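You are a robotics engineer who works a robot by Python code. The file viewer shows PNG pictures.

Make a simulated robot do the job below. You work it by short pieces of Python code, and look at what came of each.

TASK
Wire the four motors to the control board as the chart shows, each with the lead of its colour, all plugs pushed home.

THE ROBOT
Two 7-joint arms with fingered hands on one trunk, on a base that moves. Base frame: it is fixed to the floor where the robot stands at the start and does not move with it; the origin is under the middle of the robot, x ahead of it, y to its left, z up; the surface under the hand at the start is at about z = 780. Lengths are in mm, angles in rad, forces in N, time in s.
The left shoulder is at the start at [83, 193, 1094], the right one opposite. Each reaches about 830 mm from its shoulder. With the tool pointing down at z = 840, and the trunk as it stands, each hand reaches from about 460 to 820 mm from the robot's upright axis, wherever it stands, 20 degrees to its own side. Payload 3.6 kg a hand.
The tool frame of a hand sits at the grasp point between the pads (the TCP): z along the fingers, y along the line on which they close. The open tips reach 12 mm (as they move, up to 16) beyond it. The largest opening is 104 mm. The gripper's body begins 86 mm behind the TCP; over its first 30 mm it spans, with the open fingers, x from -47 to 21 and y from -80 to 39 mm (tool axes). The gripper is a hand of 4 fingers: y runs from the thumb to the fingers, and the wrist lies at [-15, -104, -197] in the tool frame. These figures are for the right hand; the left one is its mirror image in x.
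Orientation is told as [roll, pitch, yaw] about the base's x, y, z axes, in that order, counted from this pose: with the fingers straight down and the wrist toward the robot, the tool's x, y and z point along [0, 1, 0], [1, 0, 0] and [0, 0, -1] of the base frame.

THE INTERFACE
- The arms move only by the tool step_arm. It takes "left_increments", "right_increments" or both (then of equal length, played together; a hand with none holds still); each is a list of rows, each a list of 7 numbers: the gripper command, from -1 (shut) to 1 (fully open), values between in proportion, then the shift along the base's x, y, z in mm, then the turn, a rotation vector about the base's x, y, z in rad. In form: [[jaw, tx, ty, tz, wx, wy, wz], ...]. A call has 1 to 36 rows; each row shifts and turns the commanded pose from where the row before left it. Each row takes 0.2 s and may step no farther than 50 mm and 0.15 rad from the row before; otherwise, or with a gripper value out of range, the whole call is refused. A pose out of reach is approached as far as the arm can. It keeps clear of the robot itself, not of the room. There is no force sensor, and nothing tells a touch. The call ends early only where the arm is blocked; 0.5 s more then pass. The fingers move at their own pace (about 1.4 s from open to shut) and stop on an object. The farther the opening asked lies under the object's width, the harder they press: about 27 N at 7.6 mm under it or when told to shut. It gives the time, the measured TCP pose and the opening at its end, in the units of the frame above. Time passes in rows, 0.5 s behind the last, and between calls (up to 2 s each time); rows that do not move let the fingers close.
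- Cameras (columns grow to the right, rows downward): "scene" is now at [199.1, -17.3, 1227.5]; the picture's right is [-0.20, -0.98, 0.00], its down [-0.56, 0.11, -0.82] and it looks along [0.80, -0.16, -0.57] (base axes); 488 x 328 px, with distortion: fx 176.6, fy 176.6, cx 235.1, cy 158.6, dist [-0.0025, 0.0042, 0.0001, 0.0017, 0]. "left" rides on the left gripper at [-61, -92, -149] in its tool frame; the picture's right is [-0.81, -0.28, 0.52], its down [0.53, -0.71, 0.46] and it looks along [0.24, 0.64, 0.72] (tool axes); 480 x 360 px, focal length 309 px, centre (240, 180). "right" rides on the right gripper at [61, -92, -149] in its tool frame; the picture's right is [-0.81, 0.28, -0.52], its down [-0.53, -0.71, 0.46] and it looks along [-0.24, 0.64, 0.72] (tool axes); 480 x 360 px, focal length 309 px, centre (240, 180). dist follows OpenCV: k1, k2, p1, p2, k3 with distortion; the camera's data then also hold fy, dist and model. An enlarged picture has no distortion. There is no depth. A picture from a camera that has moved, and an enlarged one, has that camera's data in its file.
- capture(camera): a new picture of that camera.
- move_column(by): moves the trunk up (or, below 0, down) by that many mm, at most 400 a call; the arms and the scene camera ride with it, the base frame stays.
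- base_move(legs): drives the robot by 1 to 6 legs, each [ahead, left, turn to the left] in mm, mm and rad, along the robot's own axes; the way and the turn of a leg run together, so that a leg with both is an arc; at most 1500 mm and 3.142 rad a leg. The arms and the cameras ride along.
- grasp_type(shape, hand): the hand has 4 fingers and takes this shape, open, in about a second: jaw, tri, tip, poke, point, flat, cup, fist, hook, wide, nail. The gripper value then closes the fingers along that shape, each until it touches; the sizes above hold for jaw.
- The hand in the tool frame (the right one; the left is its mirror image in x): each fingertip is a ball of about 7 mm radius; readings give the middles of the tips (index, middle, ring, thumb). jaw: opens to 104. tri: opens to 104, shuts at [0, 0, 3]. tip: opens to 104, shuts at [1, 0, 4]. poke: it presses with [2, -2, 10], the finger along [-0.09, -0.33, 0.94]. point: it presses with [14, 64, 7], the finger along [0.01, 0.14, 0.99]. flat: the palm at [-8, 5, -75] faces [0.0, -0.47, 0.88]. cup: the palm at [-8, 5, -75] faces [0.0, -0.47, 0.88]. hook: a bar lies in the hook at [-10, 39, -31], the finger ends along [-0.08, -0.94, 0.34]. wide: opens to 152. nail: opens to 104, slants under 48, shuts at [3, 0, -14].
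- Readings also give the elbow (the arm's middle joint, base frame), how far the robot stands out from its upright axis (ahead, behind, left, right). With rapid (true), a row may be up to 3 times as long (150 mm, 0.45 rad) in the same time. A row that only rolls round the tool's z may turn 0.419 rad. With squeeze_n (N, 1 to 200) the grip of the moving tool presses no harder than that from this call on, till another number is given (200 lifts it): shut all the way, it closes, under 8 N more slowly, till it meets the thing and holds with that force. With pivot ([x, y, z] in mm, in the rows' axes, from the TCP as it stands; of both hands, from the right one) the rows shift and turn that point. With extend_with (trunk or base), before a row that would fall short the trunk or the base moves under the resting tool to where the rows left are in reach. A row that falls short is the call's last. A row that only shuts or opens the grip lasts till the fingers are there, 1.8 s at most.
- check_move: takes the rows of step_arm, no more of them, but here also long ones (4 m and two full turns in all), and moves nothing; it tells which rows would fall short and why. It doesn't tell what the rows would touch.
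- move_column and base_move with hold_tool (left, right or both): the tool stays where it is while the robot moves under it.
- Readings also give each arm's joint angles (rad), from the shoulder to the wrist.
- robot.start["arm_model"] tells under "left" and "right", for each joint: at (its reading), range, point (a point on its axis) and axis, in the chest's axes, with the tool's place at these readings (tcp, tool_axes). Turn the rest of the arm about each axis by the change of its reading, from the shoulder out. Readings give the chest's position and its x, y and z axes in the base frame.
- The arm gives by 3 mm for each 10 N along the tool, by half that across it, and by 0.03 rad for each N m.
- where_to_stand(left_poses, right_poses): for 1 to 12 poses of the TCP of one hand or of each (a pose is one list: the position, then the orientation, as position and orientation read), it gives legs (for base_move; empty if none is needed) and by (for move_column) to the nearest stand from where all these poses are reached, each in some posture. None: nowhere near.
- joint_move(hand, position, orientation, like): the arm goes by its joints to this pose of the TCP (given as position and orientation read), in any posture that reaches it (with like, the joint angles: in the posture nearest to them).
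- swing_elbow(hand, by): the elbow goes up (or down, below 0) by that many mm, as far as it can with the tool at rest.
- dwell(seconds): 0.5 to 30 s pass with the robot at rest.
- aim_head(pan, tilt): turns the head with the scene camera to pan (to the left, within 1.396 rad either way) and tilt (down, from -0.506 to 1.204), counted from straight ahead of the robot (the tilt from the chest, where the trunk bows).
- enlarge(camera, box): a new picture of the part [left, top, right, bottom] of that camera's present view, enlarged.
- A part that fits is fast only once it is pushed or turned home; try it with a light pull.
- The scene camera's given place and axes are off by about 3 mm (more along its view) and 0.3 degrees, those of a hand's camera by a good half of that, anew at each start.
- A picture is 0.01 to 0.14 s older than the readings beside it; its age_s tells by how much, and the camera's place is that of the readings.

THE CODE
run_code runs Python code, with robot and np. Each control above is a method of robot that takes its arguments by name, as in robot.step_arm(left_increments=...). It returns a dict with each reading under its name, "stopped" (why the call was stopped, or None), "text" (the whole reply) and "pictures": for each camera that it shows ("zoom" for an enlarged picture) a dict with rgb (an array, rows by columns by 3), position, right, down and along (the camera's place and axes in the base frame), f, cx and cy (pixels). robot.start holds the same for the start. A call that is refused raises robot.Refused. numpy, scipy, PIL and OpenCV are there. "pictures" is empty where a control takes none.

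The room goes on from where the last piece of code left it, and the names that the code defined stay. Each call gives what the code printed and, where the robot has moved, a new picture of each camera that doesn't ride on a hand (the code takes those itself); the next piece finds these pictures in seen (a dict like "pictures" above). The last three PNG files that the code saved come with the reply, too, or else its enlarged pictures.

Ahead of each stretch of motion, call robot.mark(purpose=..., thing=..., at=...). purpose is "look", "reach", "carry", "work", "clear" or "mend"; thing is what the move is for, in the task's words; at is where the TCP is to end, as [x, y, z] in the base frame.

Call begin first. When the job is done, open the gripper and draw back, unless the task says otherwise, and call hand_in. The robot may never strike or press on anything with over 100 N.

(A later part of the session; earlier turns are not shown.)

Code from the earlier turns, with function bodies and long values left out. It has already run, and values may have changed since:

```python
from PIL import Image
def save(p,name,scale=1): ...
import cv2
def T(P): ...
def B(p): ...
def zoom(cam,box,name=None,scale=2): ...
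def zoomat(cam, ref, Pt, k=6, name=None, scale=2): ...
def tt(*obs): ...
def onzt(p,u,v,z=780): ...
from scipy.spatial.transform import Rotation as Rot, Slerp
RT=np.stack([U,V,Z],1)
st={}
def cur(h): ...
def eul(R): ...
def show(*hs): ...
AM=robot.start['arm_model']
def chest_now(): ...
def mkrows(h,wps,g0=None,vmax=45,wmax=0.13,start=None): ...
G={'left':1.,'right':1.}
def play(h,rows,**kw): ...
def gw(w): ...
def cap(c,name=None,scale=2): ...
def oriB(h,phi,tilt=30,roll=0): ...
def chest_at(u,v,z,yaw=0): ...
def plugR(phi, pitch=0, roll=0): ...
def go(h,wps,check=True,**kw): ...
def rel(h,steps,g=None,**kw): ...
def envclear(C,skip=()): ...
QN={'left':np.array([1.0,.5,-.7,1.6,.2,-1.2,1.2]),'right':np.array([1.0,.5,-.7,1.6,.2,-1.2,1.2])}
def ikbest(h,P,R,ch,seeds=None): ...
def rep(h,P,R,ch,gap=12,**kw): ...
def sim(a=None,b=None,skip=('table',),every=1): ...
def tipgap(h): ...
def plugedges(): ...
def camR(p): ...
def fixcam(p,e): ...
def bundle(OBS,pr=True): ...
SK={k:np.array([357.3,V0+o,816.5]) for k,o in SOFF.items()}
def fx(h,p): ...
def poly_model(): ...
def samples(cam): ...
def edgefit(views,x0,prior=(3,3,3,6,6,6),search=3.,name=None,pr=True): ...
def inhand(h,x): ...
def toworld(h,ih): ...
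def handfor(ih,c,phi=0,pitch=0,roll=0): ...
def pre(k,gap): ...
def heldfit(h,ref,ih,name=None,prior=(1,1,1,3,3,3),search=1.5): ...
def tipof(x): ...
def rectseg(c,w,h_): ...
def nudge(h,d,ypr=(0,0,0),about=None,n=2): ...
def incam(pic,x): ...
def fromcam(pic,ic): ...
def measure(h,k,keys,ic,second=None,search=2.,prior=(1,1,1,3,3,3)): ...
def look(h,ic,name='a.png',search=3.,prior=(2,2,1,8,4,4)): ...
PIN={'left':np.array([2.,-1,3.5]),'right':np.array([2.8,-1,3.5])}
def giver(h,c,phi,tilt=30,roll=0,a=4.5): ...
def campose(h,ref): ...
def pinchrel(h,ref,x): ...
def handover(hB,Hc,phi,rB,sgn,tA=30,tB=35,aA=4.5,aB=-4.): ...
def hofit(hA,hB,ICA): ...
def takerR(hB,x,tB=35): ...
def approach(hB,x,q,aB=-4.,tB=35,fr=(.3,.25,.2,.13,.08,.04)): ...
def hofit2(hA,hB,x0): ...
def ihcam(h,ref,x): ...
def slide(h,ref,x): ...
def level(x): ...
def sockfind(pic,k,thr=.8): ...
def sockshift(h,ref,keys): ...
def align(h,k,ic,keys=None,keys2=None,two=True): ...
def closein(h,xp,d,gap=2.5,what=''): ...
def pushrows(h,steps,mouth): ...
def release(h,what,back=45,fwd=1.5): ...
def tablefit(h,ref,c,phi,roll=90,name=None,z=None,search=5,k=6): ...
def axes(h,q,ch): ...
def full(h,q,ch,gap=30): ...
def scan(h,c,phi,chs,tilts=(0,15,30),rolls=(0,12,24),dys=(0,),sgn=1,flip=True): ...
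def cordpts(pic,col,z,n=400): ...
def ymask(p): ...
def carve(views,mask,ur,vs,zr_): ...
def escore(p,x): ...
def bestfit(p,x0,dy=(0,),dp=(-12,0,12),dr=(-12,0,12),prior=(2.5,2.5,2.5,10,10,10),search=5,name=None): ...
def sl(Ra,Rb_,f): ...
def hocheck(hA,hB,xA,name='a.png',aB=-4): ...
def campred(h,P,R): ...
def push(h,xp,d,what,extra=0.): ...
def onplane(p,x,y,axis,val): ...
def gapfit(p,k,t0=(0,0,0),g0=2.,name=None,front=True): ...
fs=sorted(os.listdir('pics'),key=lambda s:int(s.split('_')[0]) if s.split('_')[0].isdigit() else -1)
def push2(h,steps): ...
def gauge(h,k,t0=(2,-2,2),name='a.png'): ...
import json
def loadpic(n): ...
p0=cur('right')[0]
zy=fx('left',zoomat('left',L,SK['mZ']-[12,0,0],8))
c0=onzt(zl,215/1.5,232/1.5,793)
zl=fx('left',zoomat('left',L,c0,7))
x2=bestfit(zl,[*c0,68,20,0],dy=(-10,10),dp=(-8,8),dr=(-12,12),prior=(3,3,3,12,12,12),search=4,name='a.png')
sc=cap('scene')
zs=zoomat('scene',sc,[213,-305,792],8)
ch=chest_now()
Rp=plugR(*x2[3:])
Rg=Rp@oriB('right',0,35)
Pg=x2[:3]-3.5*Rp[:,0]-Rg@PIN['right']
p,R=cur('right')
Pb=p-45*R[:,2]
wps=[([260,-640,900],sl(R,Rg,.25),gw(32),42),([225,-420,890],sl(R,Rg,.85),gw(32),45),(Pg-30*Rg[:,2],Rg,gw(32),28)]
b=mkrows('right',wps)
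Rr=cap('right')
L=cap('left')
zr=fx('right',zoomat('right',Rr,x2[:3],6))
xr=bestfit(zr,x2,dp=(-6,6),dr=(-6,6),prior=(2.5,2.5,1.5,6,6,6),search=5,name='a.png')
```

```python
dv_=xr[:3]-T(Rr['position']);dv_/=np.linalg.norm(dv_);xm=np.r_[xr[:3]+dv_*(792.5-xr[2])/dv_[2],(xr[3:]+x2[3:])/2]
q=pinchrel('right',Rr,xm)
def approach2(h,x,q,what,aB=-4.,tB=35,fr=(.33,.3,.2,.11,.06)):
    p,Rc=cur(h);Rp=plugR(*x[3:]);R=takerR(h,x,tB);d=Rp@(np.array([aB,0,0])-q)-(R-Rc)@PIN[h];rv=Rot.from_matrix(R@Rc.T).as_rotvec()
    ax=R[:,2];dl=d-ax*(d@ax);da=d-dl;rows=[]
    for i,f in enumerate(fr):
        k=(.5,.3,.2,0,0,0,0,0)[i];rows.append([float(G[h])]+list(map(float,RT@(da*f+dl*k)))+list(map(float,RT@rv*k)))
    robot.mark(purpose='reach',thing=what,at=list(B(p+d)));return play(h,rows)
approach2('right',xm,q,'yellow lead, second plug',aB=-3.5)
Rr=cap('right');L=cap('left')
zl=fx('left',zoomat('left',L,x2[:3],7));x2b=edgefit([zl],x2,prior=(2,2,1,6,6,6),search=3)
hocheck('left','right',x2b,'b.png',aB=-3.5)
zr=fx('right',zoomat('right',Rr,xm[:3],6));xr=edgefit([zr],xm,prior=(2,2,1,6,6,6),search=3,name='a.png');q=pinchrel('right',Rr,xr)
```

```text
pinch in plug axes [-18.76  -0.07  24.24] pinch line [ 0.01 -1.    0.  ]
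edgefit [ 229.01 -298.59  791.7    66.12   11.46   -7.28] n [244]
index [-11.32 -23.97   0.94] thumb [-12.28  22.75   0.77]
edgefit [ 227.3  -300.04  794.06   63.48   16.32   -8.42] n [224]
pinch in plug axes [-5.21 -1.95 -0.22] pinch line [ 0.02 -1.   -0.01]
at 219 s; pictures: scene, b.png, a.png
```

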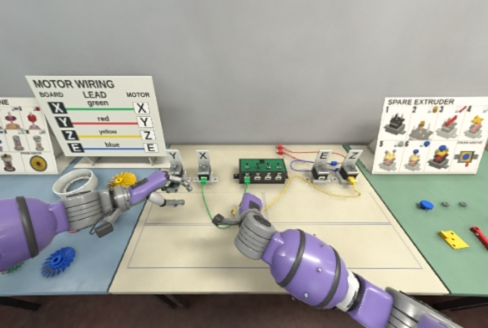

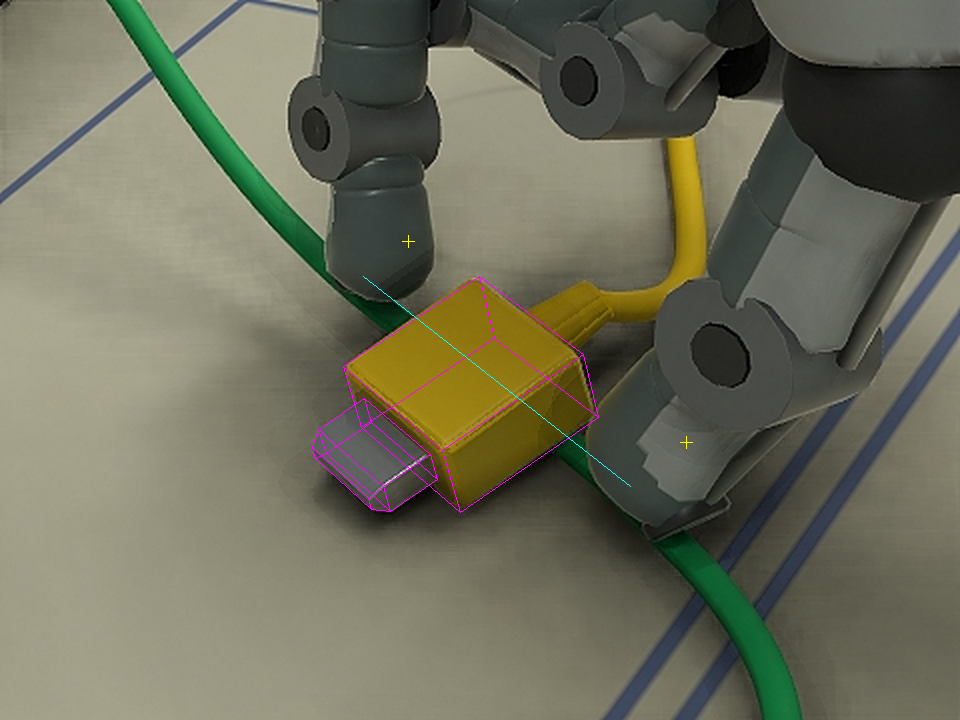

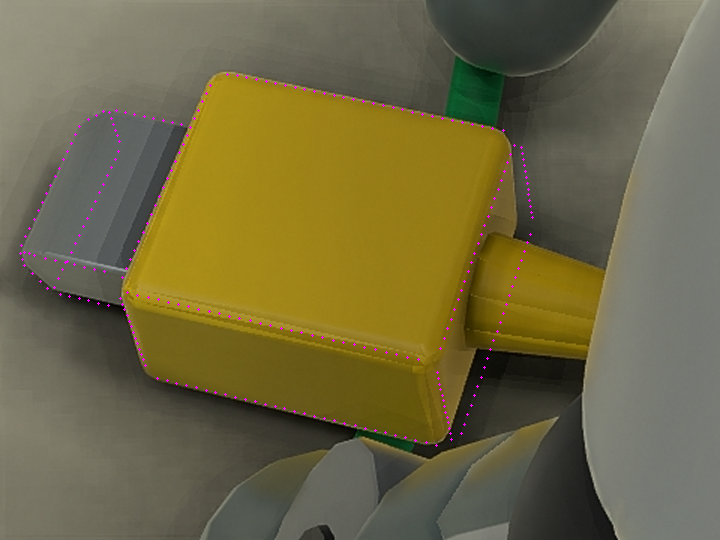

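```python
Rp=plugR(*xm[3:]);d=Rp@[2.,.5,-1.3]
play('right',[[gw(27),*map(float,RT@d),0,0,0]]+[[-1.,0,0,0,0,0,0]]*4)
print(tipgap('right'),st['right_fingertips'])
p,R=cur('right');robot.mark(purpose='carry',thing='yellow plug to board Z',at=list(B(pre('bZ',12))))
rel('right',[(0,0,5),(0,-1,10),(0,-4,15)])
Rr=cap('right');L=cap('left');p,R=campose('right',Rr)
x0=np.r_[p+R@PIN['right']+3.5*Rp[:,0],xm[3:]]
zz=fx('right',zoomat('right',Rr,x0[:3]+5*Rp[:,0],5))
xh=bestfit(zz,x0,dp=(-8,0,8),dr=(-6,6),prior=(2,2,2,7,7,7),search=4,name='a.png');xh=slide('right',Rr,xh);pinchrel('right',Rr,xh)
IH=ihcam('right',Rr,xh);IC=incam(zz,xh);print(tipgap('right'))
zoomat('left',L,x0[:3]-[0,0,10],4,'b.png')
P1,R1=handfor(IH,pre('bZ',12));print(P1,eul(R1));rep('right',P1,R1,chest_now());
```

```text
26.8 [[1.0, 13.9, 3.0], [-9.8, -2.7, -58.5], [-24.4, -6.0, -65.1], [1.1, -12.9, 2.2]]
scores [5.85, 5.79, 5.78, 5.75, 4.73]
edgefit [ 230.98 -305.85  818.65   67.31   15.08   -9.18] n [191]
slide -0.75
pinch in plug axes [-4.64  1.74  2.55] pinch line [-0.04 -1.   -0.04]
26.8
[ 316.   -420.32  820.2 ] [-92.36   2.13  35.95]
  right q [ 0.82 -0.05 -0.52  1.53 -0.7  -1.71  2.19] err 0.0 marg 0.3 elb [ -52. -461.  917.] wr [ 192. -316.  975.] [(32.2, 'board', 7), (50.7, 'sinks', 7)]
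at 221 s; pictures: scene, a.png, b.png
```

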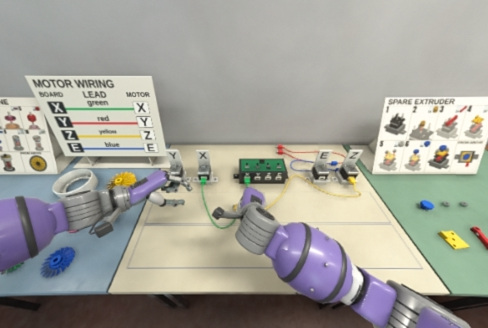

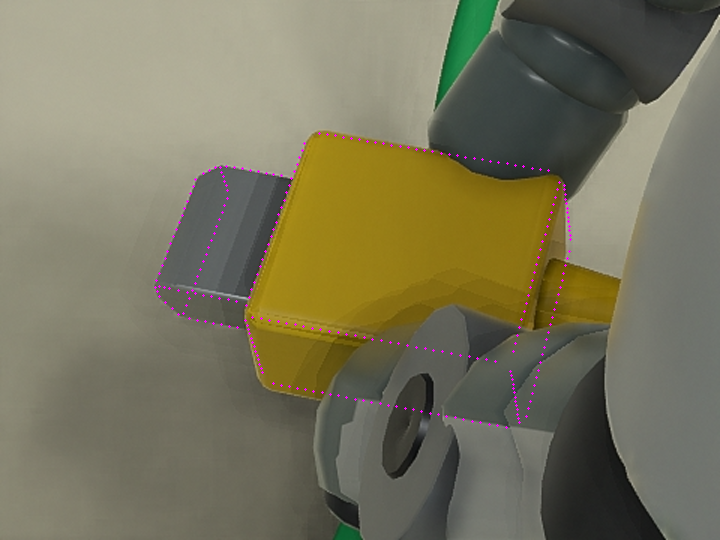

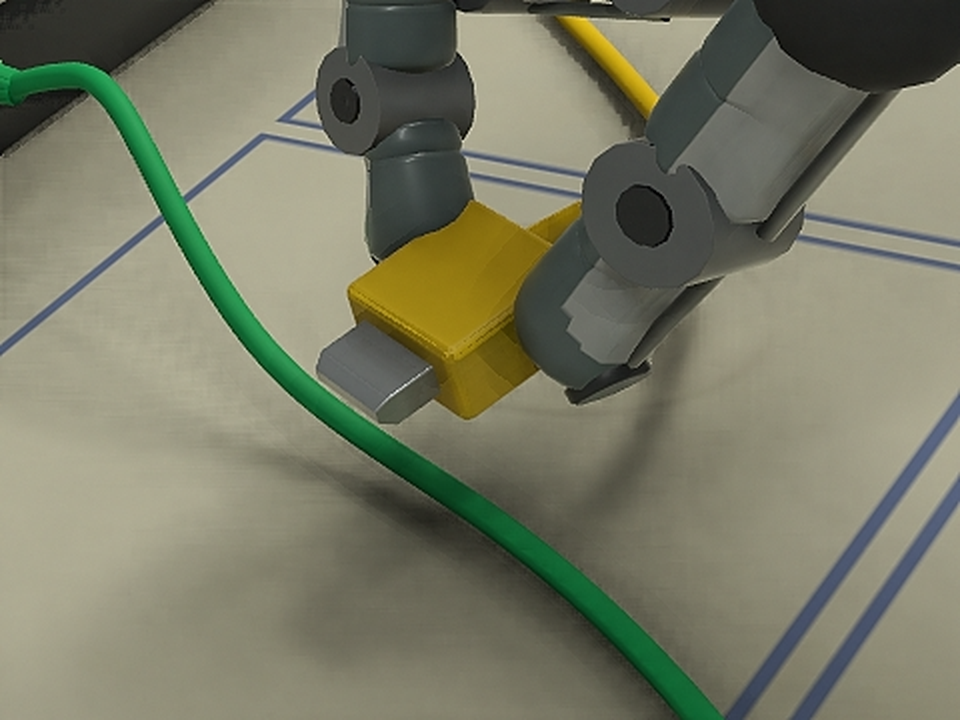

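```python
p,R=cur('right')
wps=[([240,-370,850],sl(R,R1,.5),-1,25),(P1+[-35,0,20],R1,-1,22),(P1,R1,-1,14)]
sim(None,mkrows('right',wps))
go('right',wps);show('right')
xp,d,IC=align('right','bZ',IC,['bZ'],['bY'])
cap('left','c.png');
```

```text
sim 13 {'pair': (106.3, (2, 26), 12), 'left': (138.5, 'motX', 0, 0), 'right': (32.2, 'board', 7, 12)} ikerr {'left': 0, 'right': np.float64(0.0)}
    left [ 1.29  1.26 -1.42  1.92  0.19  0.27  1.31] elb [ -94.  183. 1120.]
    right [ 0.89  0.06 -0.67  1.53 -0.54 -1.79  2.31] elb [ -33. -491.  925.]
right p [ 316.18 -420.45  821.8 ] ypr [-92.19   2.06  35.7 ] w 16.4 q [0.89, 0.045, -0.656, 1.527, -0.552, -1.785, 2.292] elb [ -32.19 -487.73  925.1 ]
base [-249.64 -296.46] -0.001 chest [-205.91 -298.55 1205.7 ] pitch 0.406 stopped None t 224.4
edgefit [ 326.57 -421.52  818.58    0.66   -0.19   -0.03] n [196]
   slip [ 0.23 -0.3  -0.55  0.49 -0.43  0.  ]
bZ 0.96 | shift [ 1.85 -2.29  2.13]
   d [-12.27   2.21   0.02]
bY 0.97 | shift [1.6  0.76 1.09]
edgefit [ 326.11 -417.77  818.44   -0.11   -1.      1.51] n [176]
   d [-12.5    2.62   1.21]
=> tip - socket [-12.77   2.9    1.3 ] sd [0.32 0.36 0.47] ypr [ 0.66 -0.19 -0.03]
at 224 s; pictures: scene, a.png, b.png, c.png
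```

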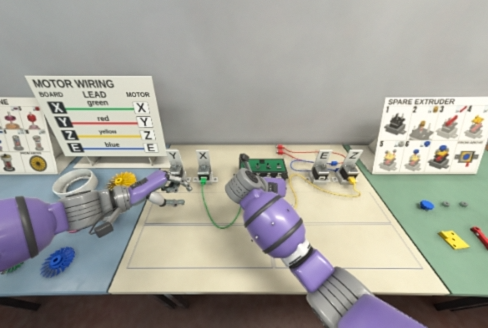

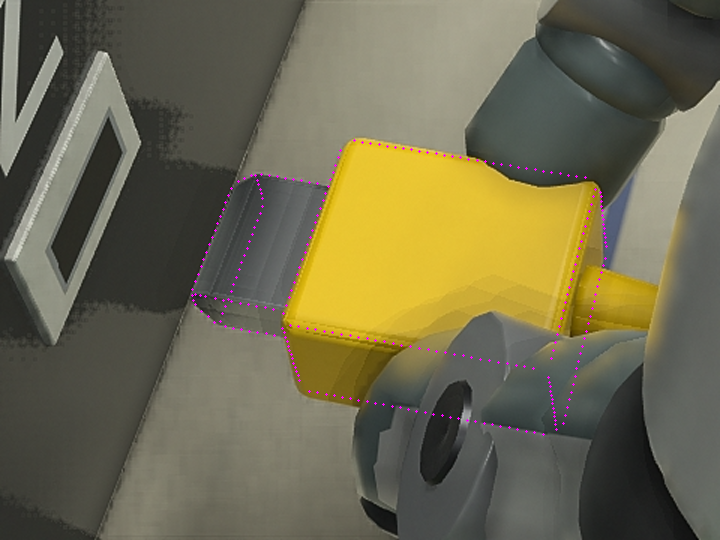

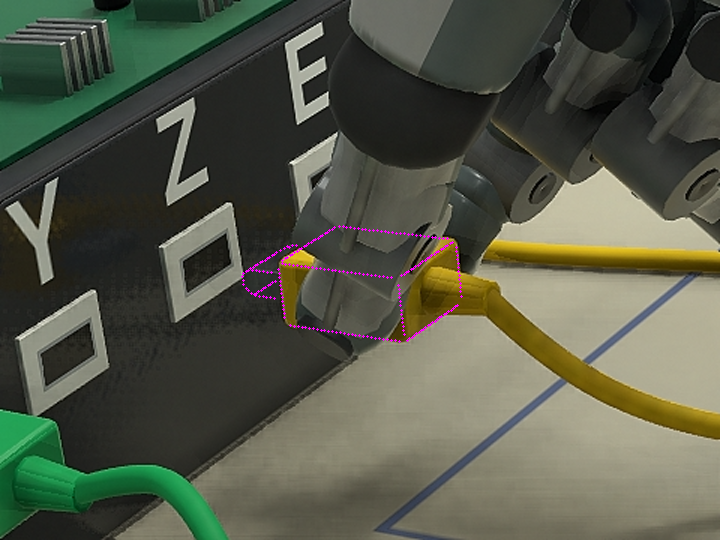

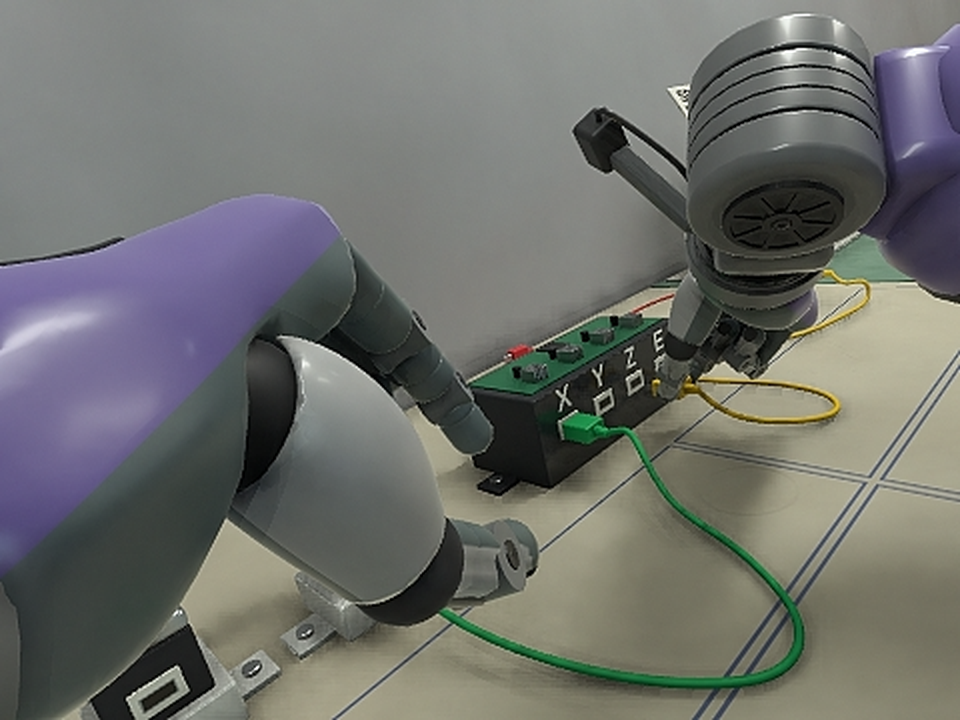

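```python
closein('right',xp,d,2.5,'yellow plug to board Z')
xp,d,IC=align('right','bZ',IC,['bZ'],['bY']);show('right');print(AM['right']['range'])
```

```text
edgefit [ 337.29 -427.16  816.56    0.12   -0.24   -0.38] n [208]
   slip [ 0.12 -0.24 -0.41 -0.12  0.03 -0.2 ]
bZ 0.87 | shift [ 2.38 -3.52  2.88]
   d [-2.09 -2.4  -2.74]
bY 0.97 | shift [1.63 0.74 1.17]
edgefit [ 336.6  -422.35  816.39   -1.06   -1.98    1.42] n [186]
   d [-2.04 -2.26 -0.58]
=> tip - socket [-3.06 -0.96 -0.06] sd [0.29 0.34 0.46] ypr [ 0.12 -0.24 -0.38]
right p [ 326.75 -424.68  819.8 ] ypr [-92.82   2.01  35.7 ] w 16.4 q [0.92, 0.049, -0.66, 1.482, -0.529, -1.772, 2.311] elb [ -25.39 -489.93  928.8 ]
base [-249.64 -296.46] -0.001 chest [-206.04 -298.5  1205.9 ] pitch 0.406 stopped None t 225.4
[[-1.15192, 2.96706], [-0.40143, 2.56563], [-2.56563, 2.56563], [0.03491, 2.51327], [-2.86234, 2.86234], [-2.00713, 2.00713], [-3.00197, 3.00197]]
at 225 s; pictures: scene, a.png, b.png
```

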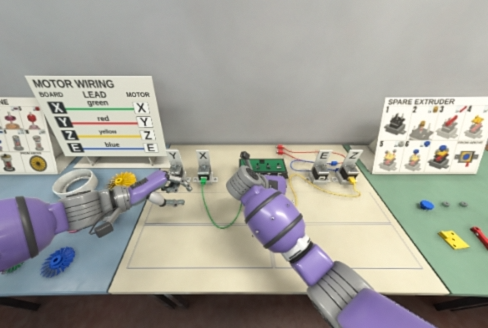

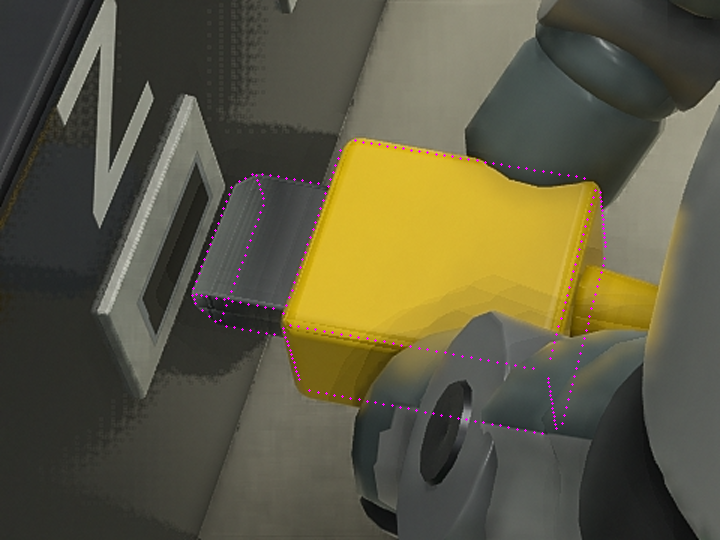

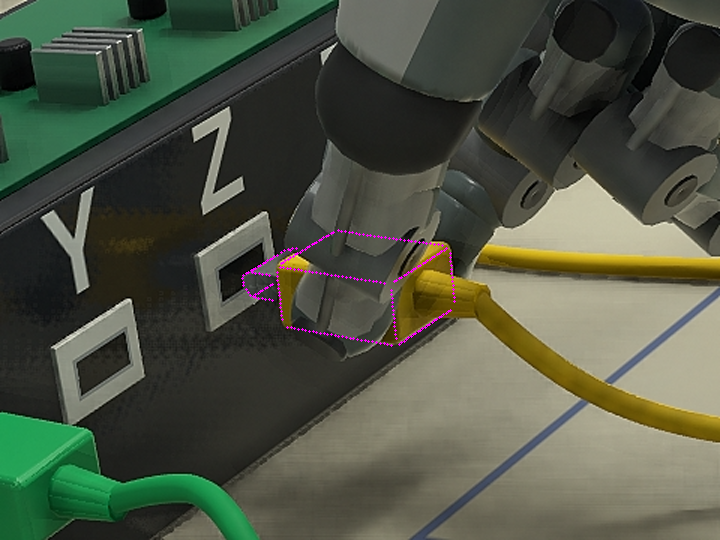

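```python
def pushin(h,d,what,over=10.5,tw=9.5,up=0.):
    g=-d[0];robot.mark(purpose='work',thing=what,at=list(B(cur(h)[0]+[g+9.3,0,0])))
    n=8;rest=(9.3+over-3.5)/n
    steps=[(max(.3,g-1.5),-d[1],-d[2]*.8,0),(1.6,0,0,0),(1.7,0,0,0),(1.7,0,0,0)]+[(rest,0,up/n,tw/n)]*n
    p0=cur(h)[0];push2(h,steps);print('moved',cur(h)[0]-p0,'of',sum(s[0] for s in steps),tipgap(h),st[h+'_fingertips'][0],st[h+'_fingertips'][3],st['stopped'])
pushin('right',d,'yellow plug into board Z')
gauge('right','bZ',name='a.png')
L=cap('left');zy=fx('left',zoomat('left',L,SK['bZ']-[12,0,0],8,'b.png'))
```

```text
moved [16.66  2.47  1.3 ] of 22.85734472592451 26.3 [1.0, 13.9, 3.0] [-3.7, -11.9, 0.7] None
bZ gap by top edge, side edge [-0.05, -0.25] shift [ 3.93 -3.22  2.92]
at 228 s; pictures: scene, a.png, b.png
```

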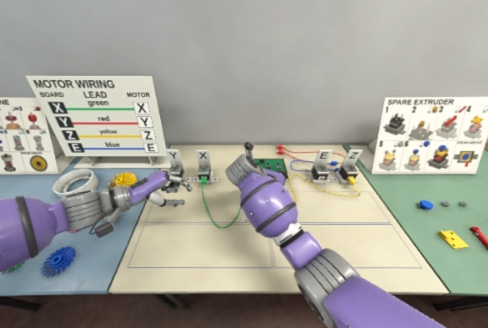

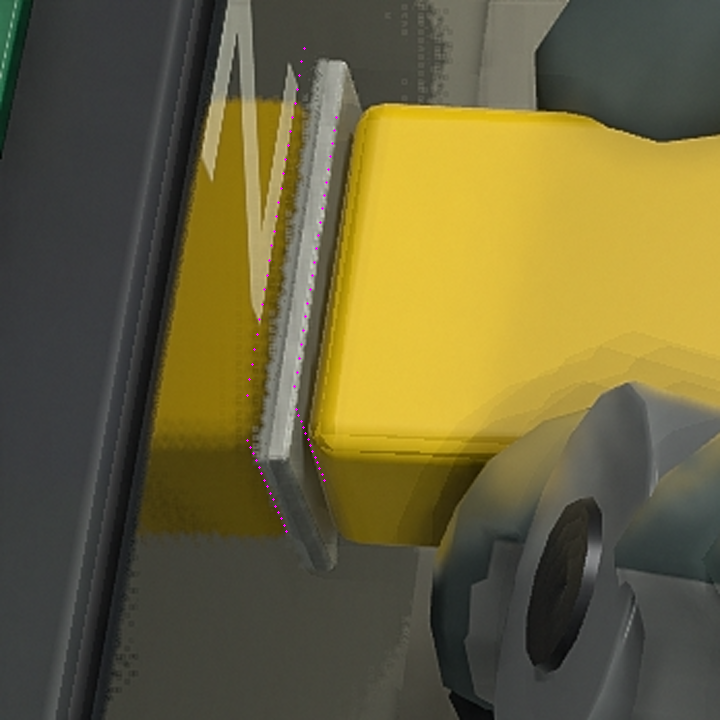

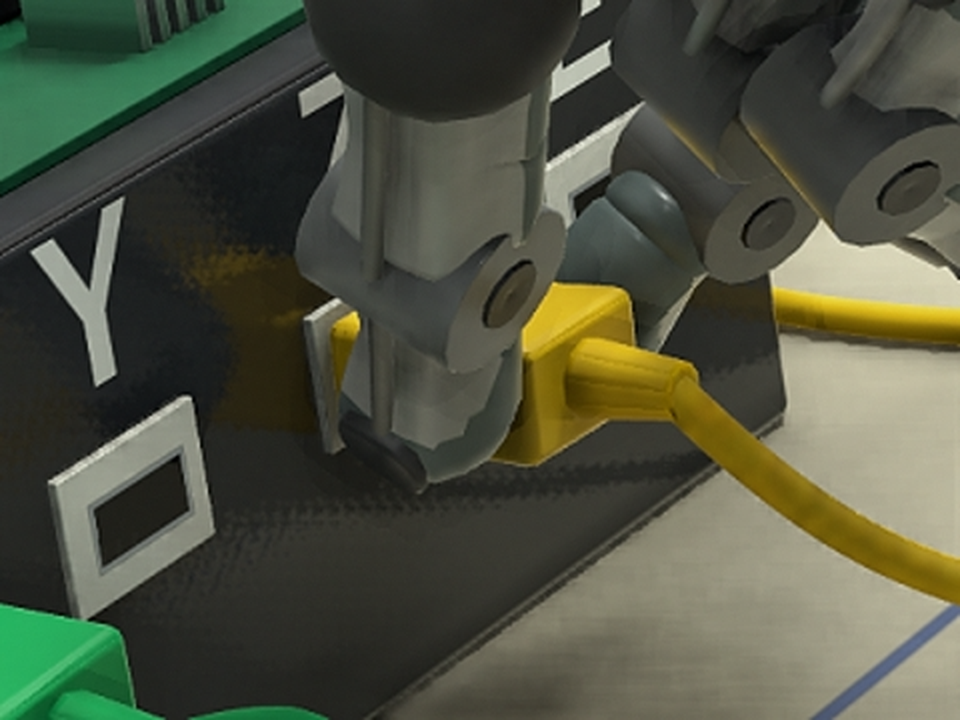

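```python
def pulltest(h,what,back=12.,tw=9.5):
    p0=cur(h)[0];robot.mark(purpose='work',thing=what+', light pull',at=list(B(p0-[5,0,0])))
    push2(h,[(-(back-2.6)/3,0,0,-tw/3)]*3+[(-2.6,0,0,0)]);print('moved',cur(h)[0]-p0,tipgap(h),st[h+'_fingertips'][0],st[h+'_fingertips'][3])
pulltest('right','yellow plug in board Z',12.5)
Rr=cap('right');zoomat('right',Rr,SK['bZ']-[5,0,0],6,'a.png')
L=cap('left');zy=fx('left',zoomat('left',L,SK['bZ']-[12,0,0],8,'b.png'));gapfit(zy,'bZ',t0=(1,0,1),name='c.png')
```

```text
moved [-5.58 -0.76 -0.6 ] 27.2 [1.0, 13.9, 3.0] [2.0, -13.3, 2.2]
bZ gap by top edge, side edge [2.85, -0.5] shift [ 1.89  1.15 -0.01]
at 229 s; pictures: scene, a.png, b.png, c.png
```

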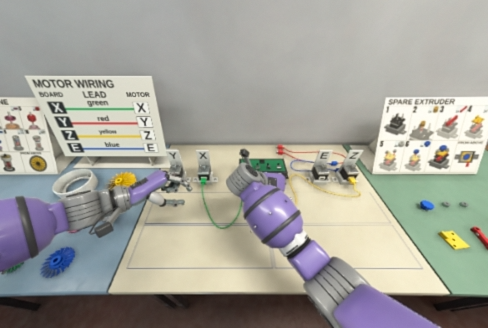

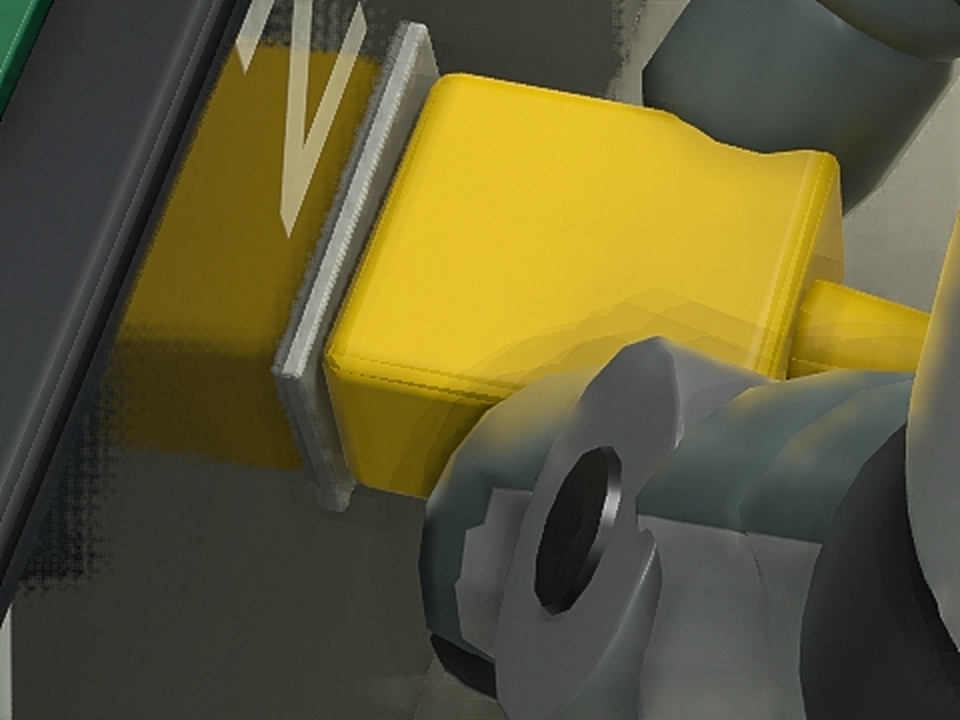

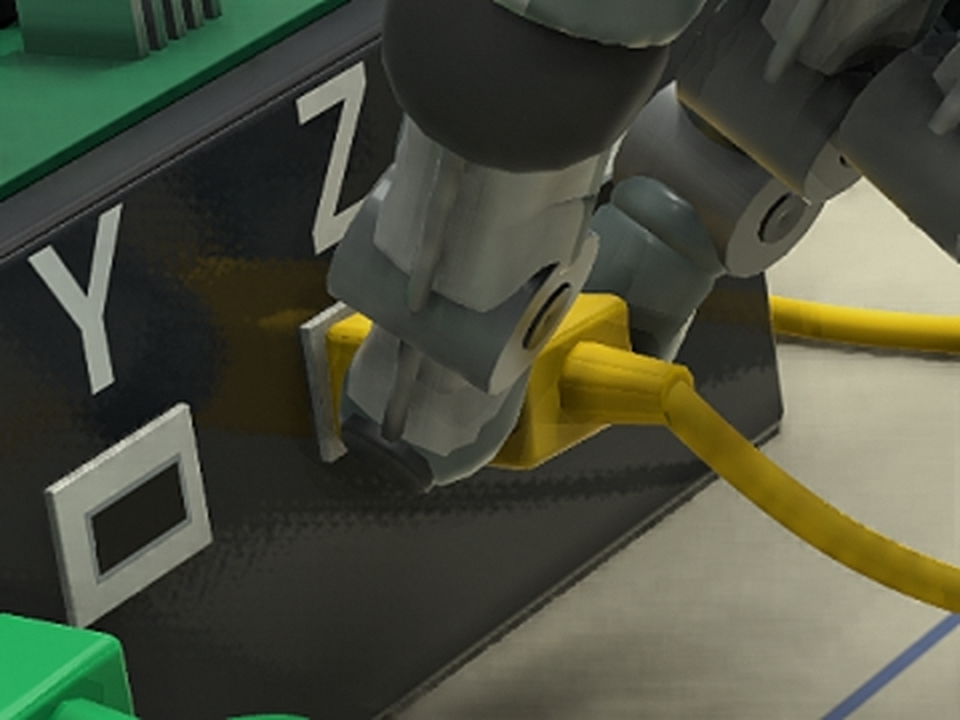

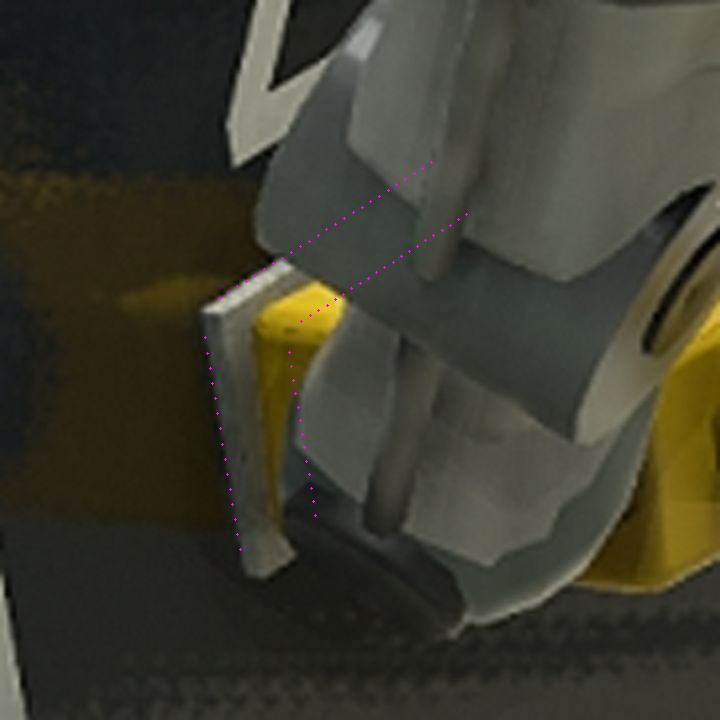

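```python
def letgo(h,what,back=45,w=27):
    p,R=cur(h);Pb=p-back*R[:,2];robot.mark(purpose='clear',thing=what,at=list(B(Pb)))
    play(h,[[-1.,*map(float,RT@[1.,0,0]),0,0,0]]+[[gw(w),0,0,0,0,0,0]]*3+mkrows(h,[(Pb,None,gw(w+2),15)],g0=gw(w)))
letgo('right','yellow plug in board Z')
Rr=cap('right','a.png');sc=cap('scene');zoom('scene',[220,130,400,251],'b.png')
L=cap('left');zy=fx('left',zoomat('left',L,SK['bZ']-[12,0,0],8));gapfit(zy,'bZ',t0=(1,0,1),name='c.png')
```

```text
bZ gap by top edge, side edge [-0.4, -0.5] shift [1.87 1.11 0.03]
at 232 s; pictures: scene, a.png, b.png, c.png
```

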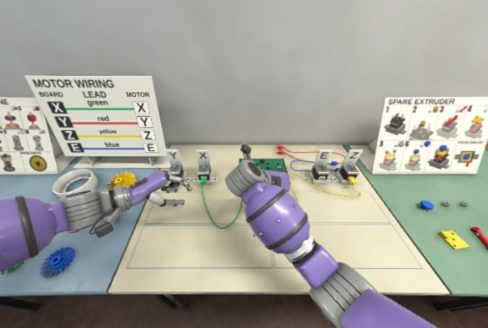

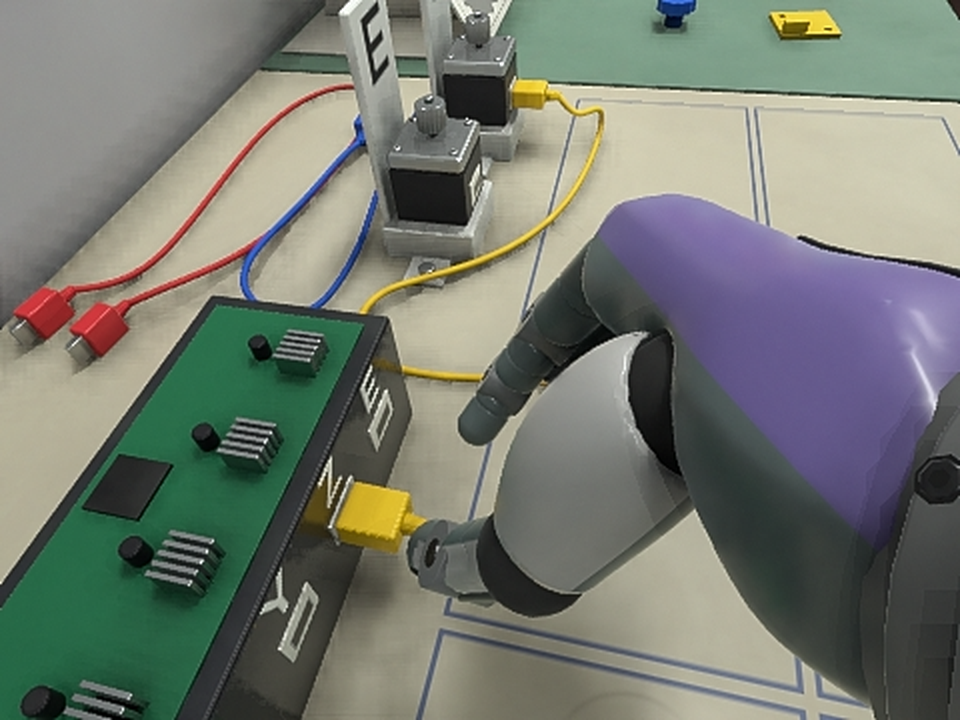

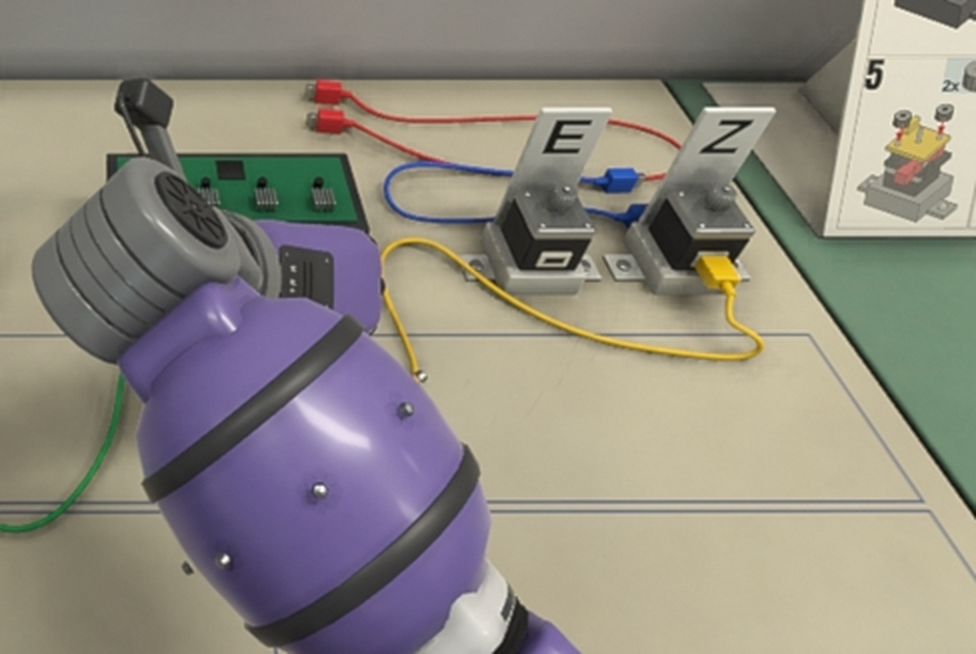

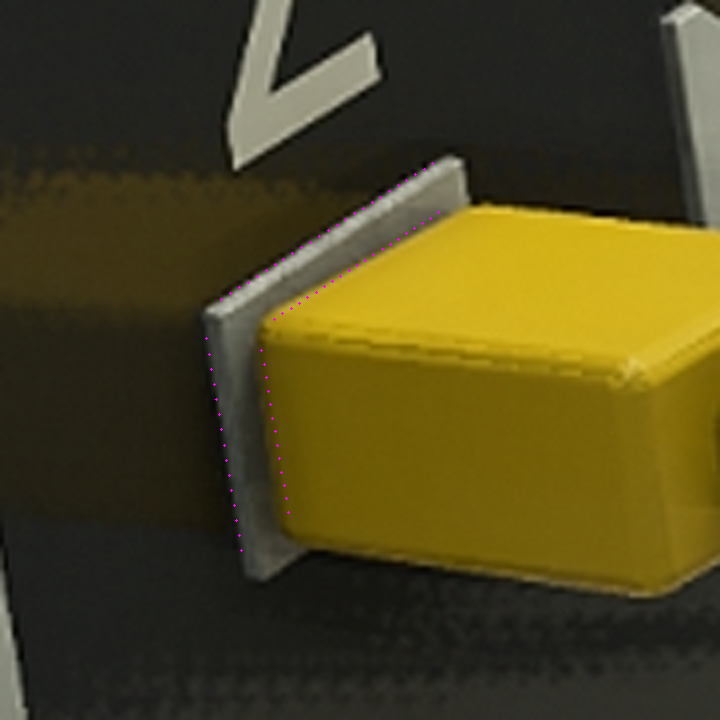

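```python
for k in st:
    if 'stand' in k or 'robot' in k:print(k,st[k])
zrr=fx('right',zoomat('right',Rr,[556,-511,789],5))
xR1=tablefit('right',Rr,(538,-510),86,name='a.png');xR2=tablefit('right',Rr,(578,-512),86,name='b.png')
res=[]
for bv in (-520,-600,-660):
  ch=chest_at(-196,bv,1140)
  for t in (20,30,40):
    for ro in (0,10,20):
      for dy in (-12,0):
        P,R=giver('right',[467,-730,791],-89+dy,t,ro);q,e=ikbest('right',P,R,ch,seeds=[QN['right']]);cl=envclear(full('right',q,ch,22),skip=('table',))
        res.append((cl[0][0],bv,t,ro,dy,round(e,1),cl[0][1:],cl[1],eul(R).round().tolist(),q.round(2).tolist()))
for r in sorted(res,reverse=True)[:20]:print(r)
```

```text
robot x, y, heading [290.5, 79.5, -0.425]
stands out [576.0, 260.0, 549.0, 261.0]
edgefit [ 543.31 -510.28  789.24   83.03   -0.09   91.19] n [260]
edgefit [ 583.15 -515.79  789.3    83.28    0.15   90.35] n [263]
(-1.7, -520, 20, 10, -12, np.float64(0.0), ('plateZ', 25), (12.8, 'chart2', 64), [-11.0, 10.0, 20.0], [1.33, 0.53, -0.57, 1.19, 0.82, -1.18, 0.58])
(-1.7, -600, 20, 10, -12, np.float64(0.0), ('plateZ', 25), (15.2, 'chart2', 58), [-11.0, 10.0, 20.0], [1.34, 0.4, -0.62, 1.25, 0.68, -1.22, 0.74])
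(-1.7, -660, 20, 10, -12, np.float64(0.0), ('plateZ', 25), (14.3, 'chart2', 57), [-11.0, 10.0, 20.0], [1.36, 0.29, -0.66, 1.23, 0.59, -1.24, 0.84])
(-2.0, -520, 40, 0, -12, np.float64(0.0), ('plateZ', 12), (1.8, 'chart2', 25), [-11.0, 0.0, 40.0], [1.16, 0.67, -0.56, 1.26, 1.19, -0.75, 0.5])
(-2.0, -600, 40, 0, -12, np.float64(0.0), ('plateZ', 12), (1.8, 'chart2', 25), [-11.0, 0.0, 40.0], [1.15, 0.55, -0.59, 1.36, 0.91, -0.78, 0.75])
(-2.0, -660, 40, 0, -12, np.float64(0.0), ('plateZ', 12), (1.8, 'chart2', 25), [-11.0, 0.0, 40.0], [1.17, 0.45, -0.65, 1.39, 0.74, -0.8, 0.91])
(-3.3, -660, 20, 20, -12, np.float64(0.0), ('chart2', 67), (15.3, 'plateZ', 25), [-11.0, 20.0, 20.0], [1.47, 0.23, -0.66, 1.0, 0.72, -1.32, 0.76])
(-3.6, -520, 20, 20, -12, np.float64(0.0), ('chart2', 65), (15.3, 'plateZ', 25), [-11.0, 20.0, 20.0], [1.47, 0.45, -0.59, 0.94, 0.9, -1.3, 0.5])
(-4.2, -600, 20, 20, -12, np.float64(0.0), ('chart2', 66), (15.3, 'plateZ', 25), [-11.0, 20.0, 20.0], [1.46, 0.34, -0.63, 1.01, 0.79, -1.32, 0.66])
(-5.1, -520, 30, 0, 0, np.float64(0.0), ('chart2', 61), (1.7, 'plateZ', 12), [1.0, 0.0, 30.0], [1.27, 0.61, -0.57, 1.15, 1.2, -0.93, 0.21])
(-5.7, -660, 30, 10, -12, np.float64(0.0), ('chart2', 63), (0.1, 'plateZ', 12), [-11.0, 10.0, 30.0], [1.3, 0.36, -0.65, 1.27, 0.73, -1.1, 0.87])
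(-6.0, -520, 20, 0, 0, np.float64(0.0), ('plateZ', 12), (1.0, 'chart2', 62), [1.0, 0.0, 20.0], [1.27, 0.59, -0.57, 1.24, 0.95, -1.01, 0.32])
(-6.0, -600, 20, 0, 0, np.float64(0.0), ('plateZ', 12), (6.3, 'chart2', 63), [1.0, 0.0, 20.0], [1.27, 0.46, -0.61, 1.31, 0.77, -1.05, 0.5])
(-6.0, -660, 20, 0, 0, np.float64(0.0), ('plateZ', 12), (8.0, 'chart2', 59), [1.0, 0.0, 20.0], [1.29, 0.35, -0.66, 1.31, 0.65, -1.07, 0.61])
(-6.5, -660, 20, 10, 0, np.float64(0.0), ('chart2', 65), (8.1, 'plateZ', 12), [1.0, 10.0, 20.0], [1.4, 0.28, -0.65, 1.12, 0.75, -1.2, 0.55])
(-8.5, -600, 30, 10, -12, np.float64(0.0), ('chart2', 63), (0.1, 'plateZ', 12), [-11.0, 10.0, 30.0], [1.29, 0.46, -0.61, 1.26, 0.84, -1.09, 0.76])
(-9.0, -520, 30, 10, -12, np.float64(0.0), ('chart2', 61), (0.1, 'plateZ', 12), [-11.0, 10.0, 30.0], [1.29, 0.58, -0.57, 1.17, 1.01, -1.06, 0.57])
(-9.0, -520, 20, 20, 0, np.float64(0.0), ('chart2', 63), (23.4, 'plateZ', 12), [1.0, 20.0, 20.0], [1.56, 0.4, -0.61, 0.74, 0.99, -1.3, 0.19])
(-9.0, -520, 20, 10, 0, np.float64(0.0), ('chart2', 64), (8.1, 'plateZ', 12), [1.0, 10.0, 20.0], [1.4, 0.51, -0.58, 1.05, 0.98, -1.18, 0.27])
(-9.0, -600, 30, 0, 0, np.float64(0.0), ('chart2', 61), (1.7, 'plateZ', 12), [1.0, 0.0, 30.0], [1.25, 0.49, -0.59, 1.25, 0.98, -0.94, 0.42])
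at 232 s; pictures: a.png, b.png
```

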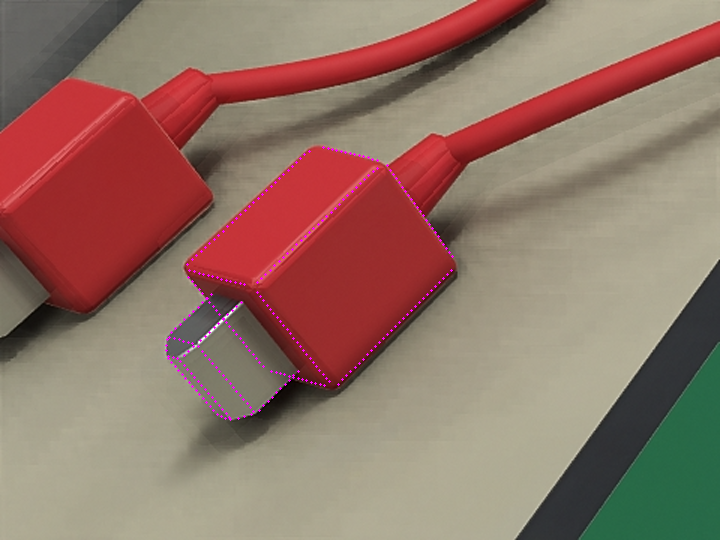

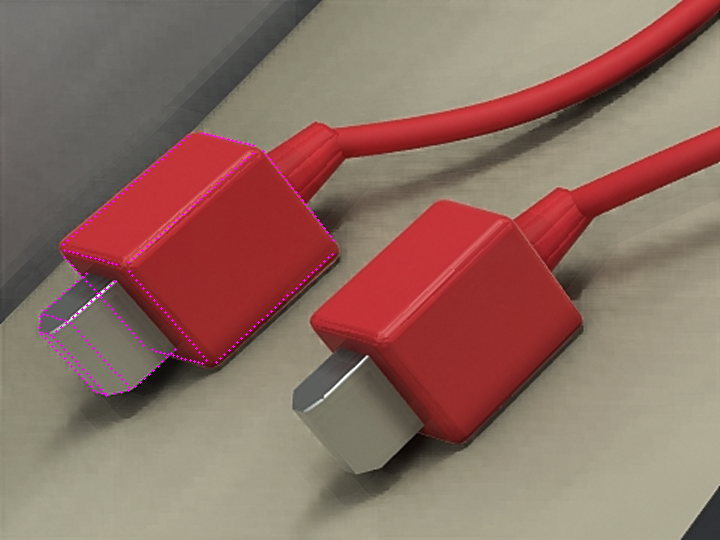

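```python
cand=[]
for f in fs:
    if f.endswith('right.json'):
        j=json.load(open('pics/'+f));c=T(j['position'])
        if c[1]<-560 and c[0]>250:cand.append((f,c.round().tolist()))
print(cand[:3],len(cand))
def loadraw(f):
    j=json.load(open('pics/'+f));j={k:(np.array(v) if isinstance(v,list) else v) for k,v in j.items()};j['rgb']=np.array(Image.open('pics/'+f.replace('.json','.png')).convert('RGB'));return j
RZ=fx('right',loadraw(cand[0][0]));save(RZ,'a.png',2)
ZC=zoom('scene',[350,80,488,190],'b.png')
ZL2=fx('left',zoom('left',[300,10,420,100],'c.png'))
```

```text
[('532_right.json', [280.0, -643.0, 974.0]), ('534_right.json', [280.0, -643.0, 974.0]), ('542_right.json', [280.0, -643.0, 974.0])] 11
at 232 s; pictures: a.png, b.png, c.png
```

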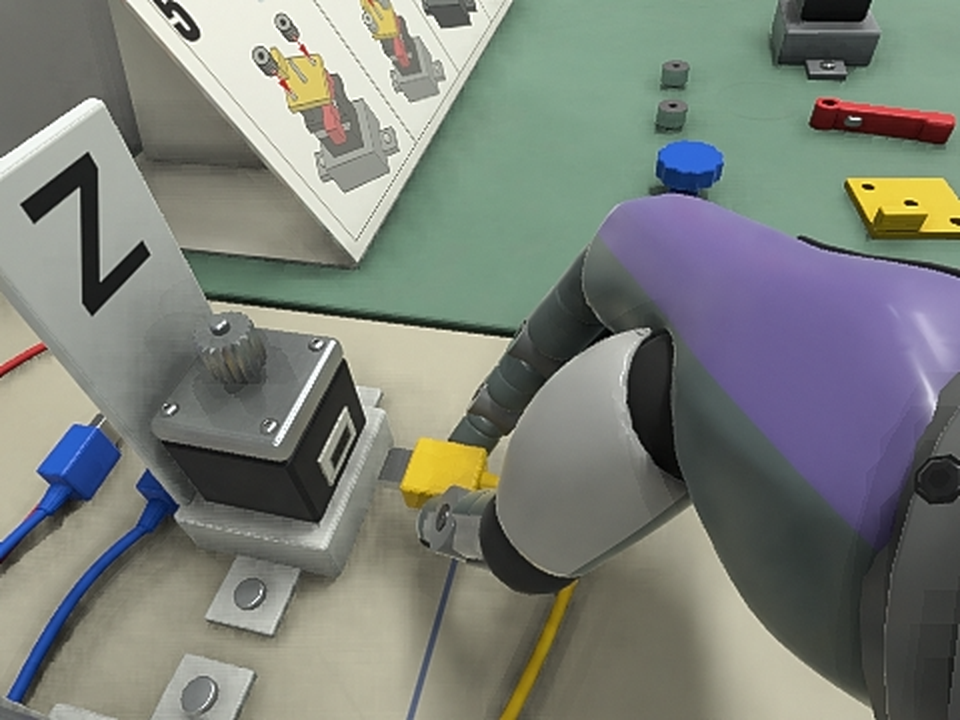

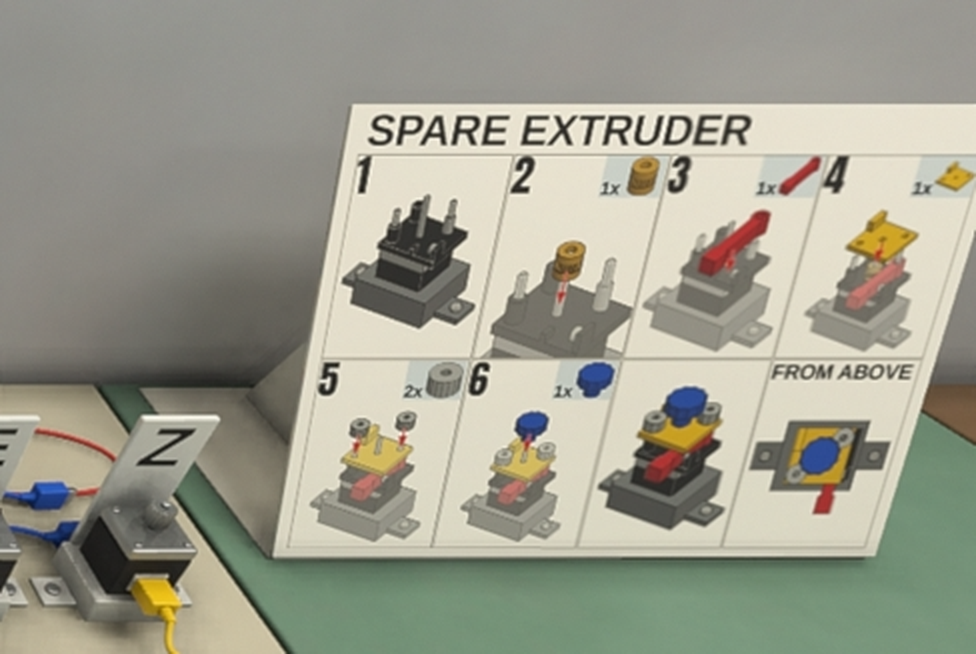

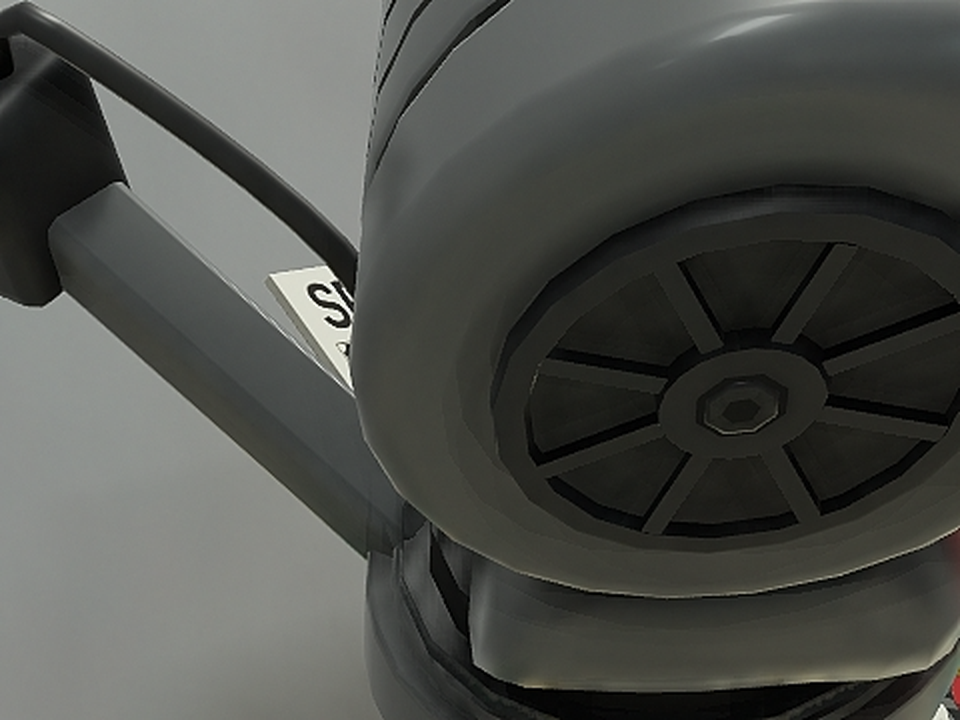

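```python
print('top',tt((ZC,353,104),(ZL2,274,274)),'bottom',onzt(RZ,358/2,262/2,783),onzt(ZC,274/2,556/2,783))
ZB1=dict(RZ);k=5;x0_,y0_=0,190
ZB1['rgb']=cv2.resize(RZ['rgb'][y0_:y0_+72,x0_:x0_+96],None,fx=k,fy=k,interpolation=cv2.INTER_CUBIC);ZB1['f']=RZ['f']*k;ZB1['cx']=(RZ['cx']-x0_+.5)*k-.5;ZB1['cy']=(RZ['cy']-y0_+.5)*k-.5
c0=onzt(RZ,39,231,790);print(c0)
xB1=bestfit(ZB1,[*c0,-89,0,90],dy=(-8,8),dp=(-6,6),dr=(-10,0,10),prior=(3,3,1,10,8,10),search=4,name='a.png')
```

```text
top (array([ 557.26, -861.01, 1040.99]), [3.6, 3.6]) bottom [ 414.66 -869.22  783.  ] [ 404.98 -862.74  783.  ]
[ 470.52 -729.58  790.  ]
scores [7.73, 7.73, 7.72, 7.71, 7.38]
edgefit [ 468.47 -729.07  791.22  -78.32    8.26   84.76] n [214]
at 232 s; pictures: a.png
```

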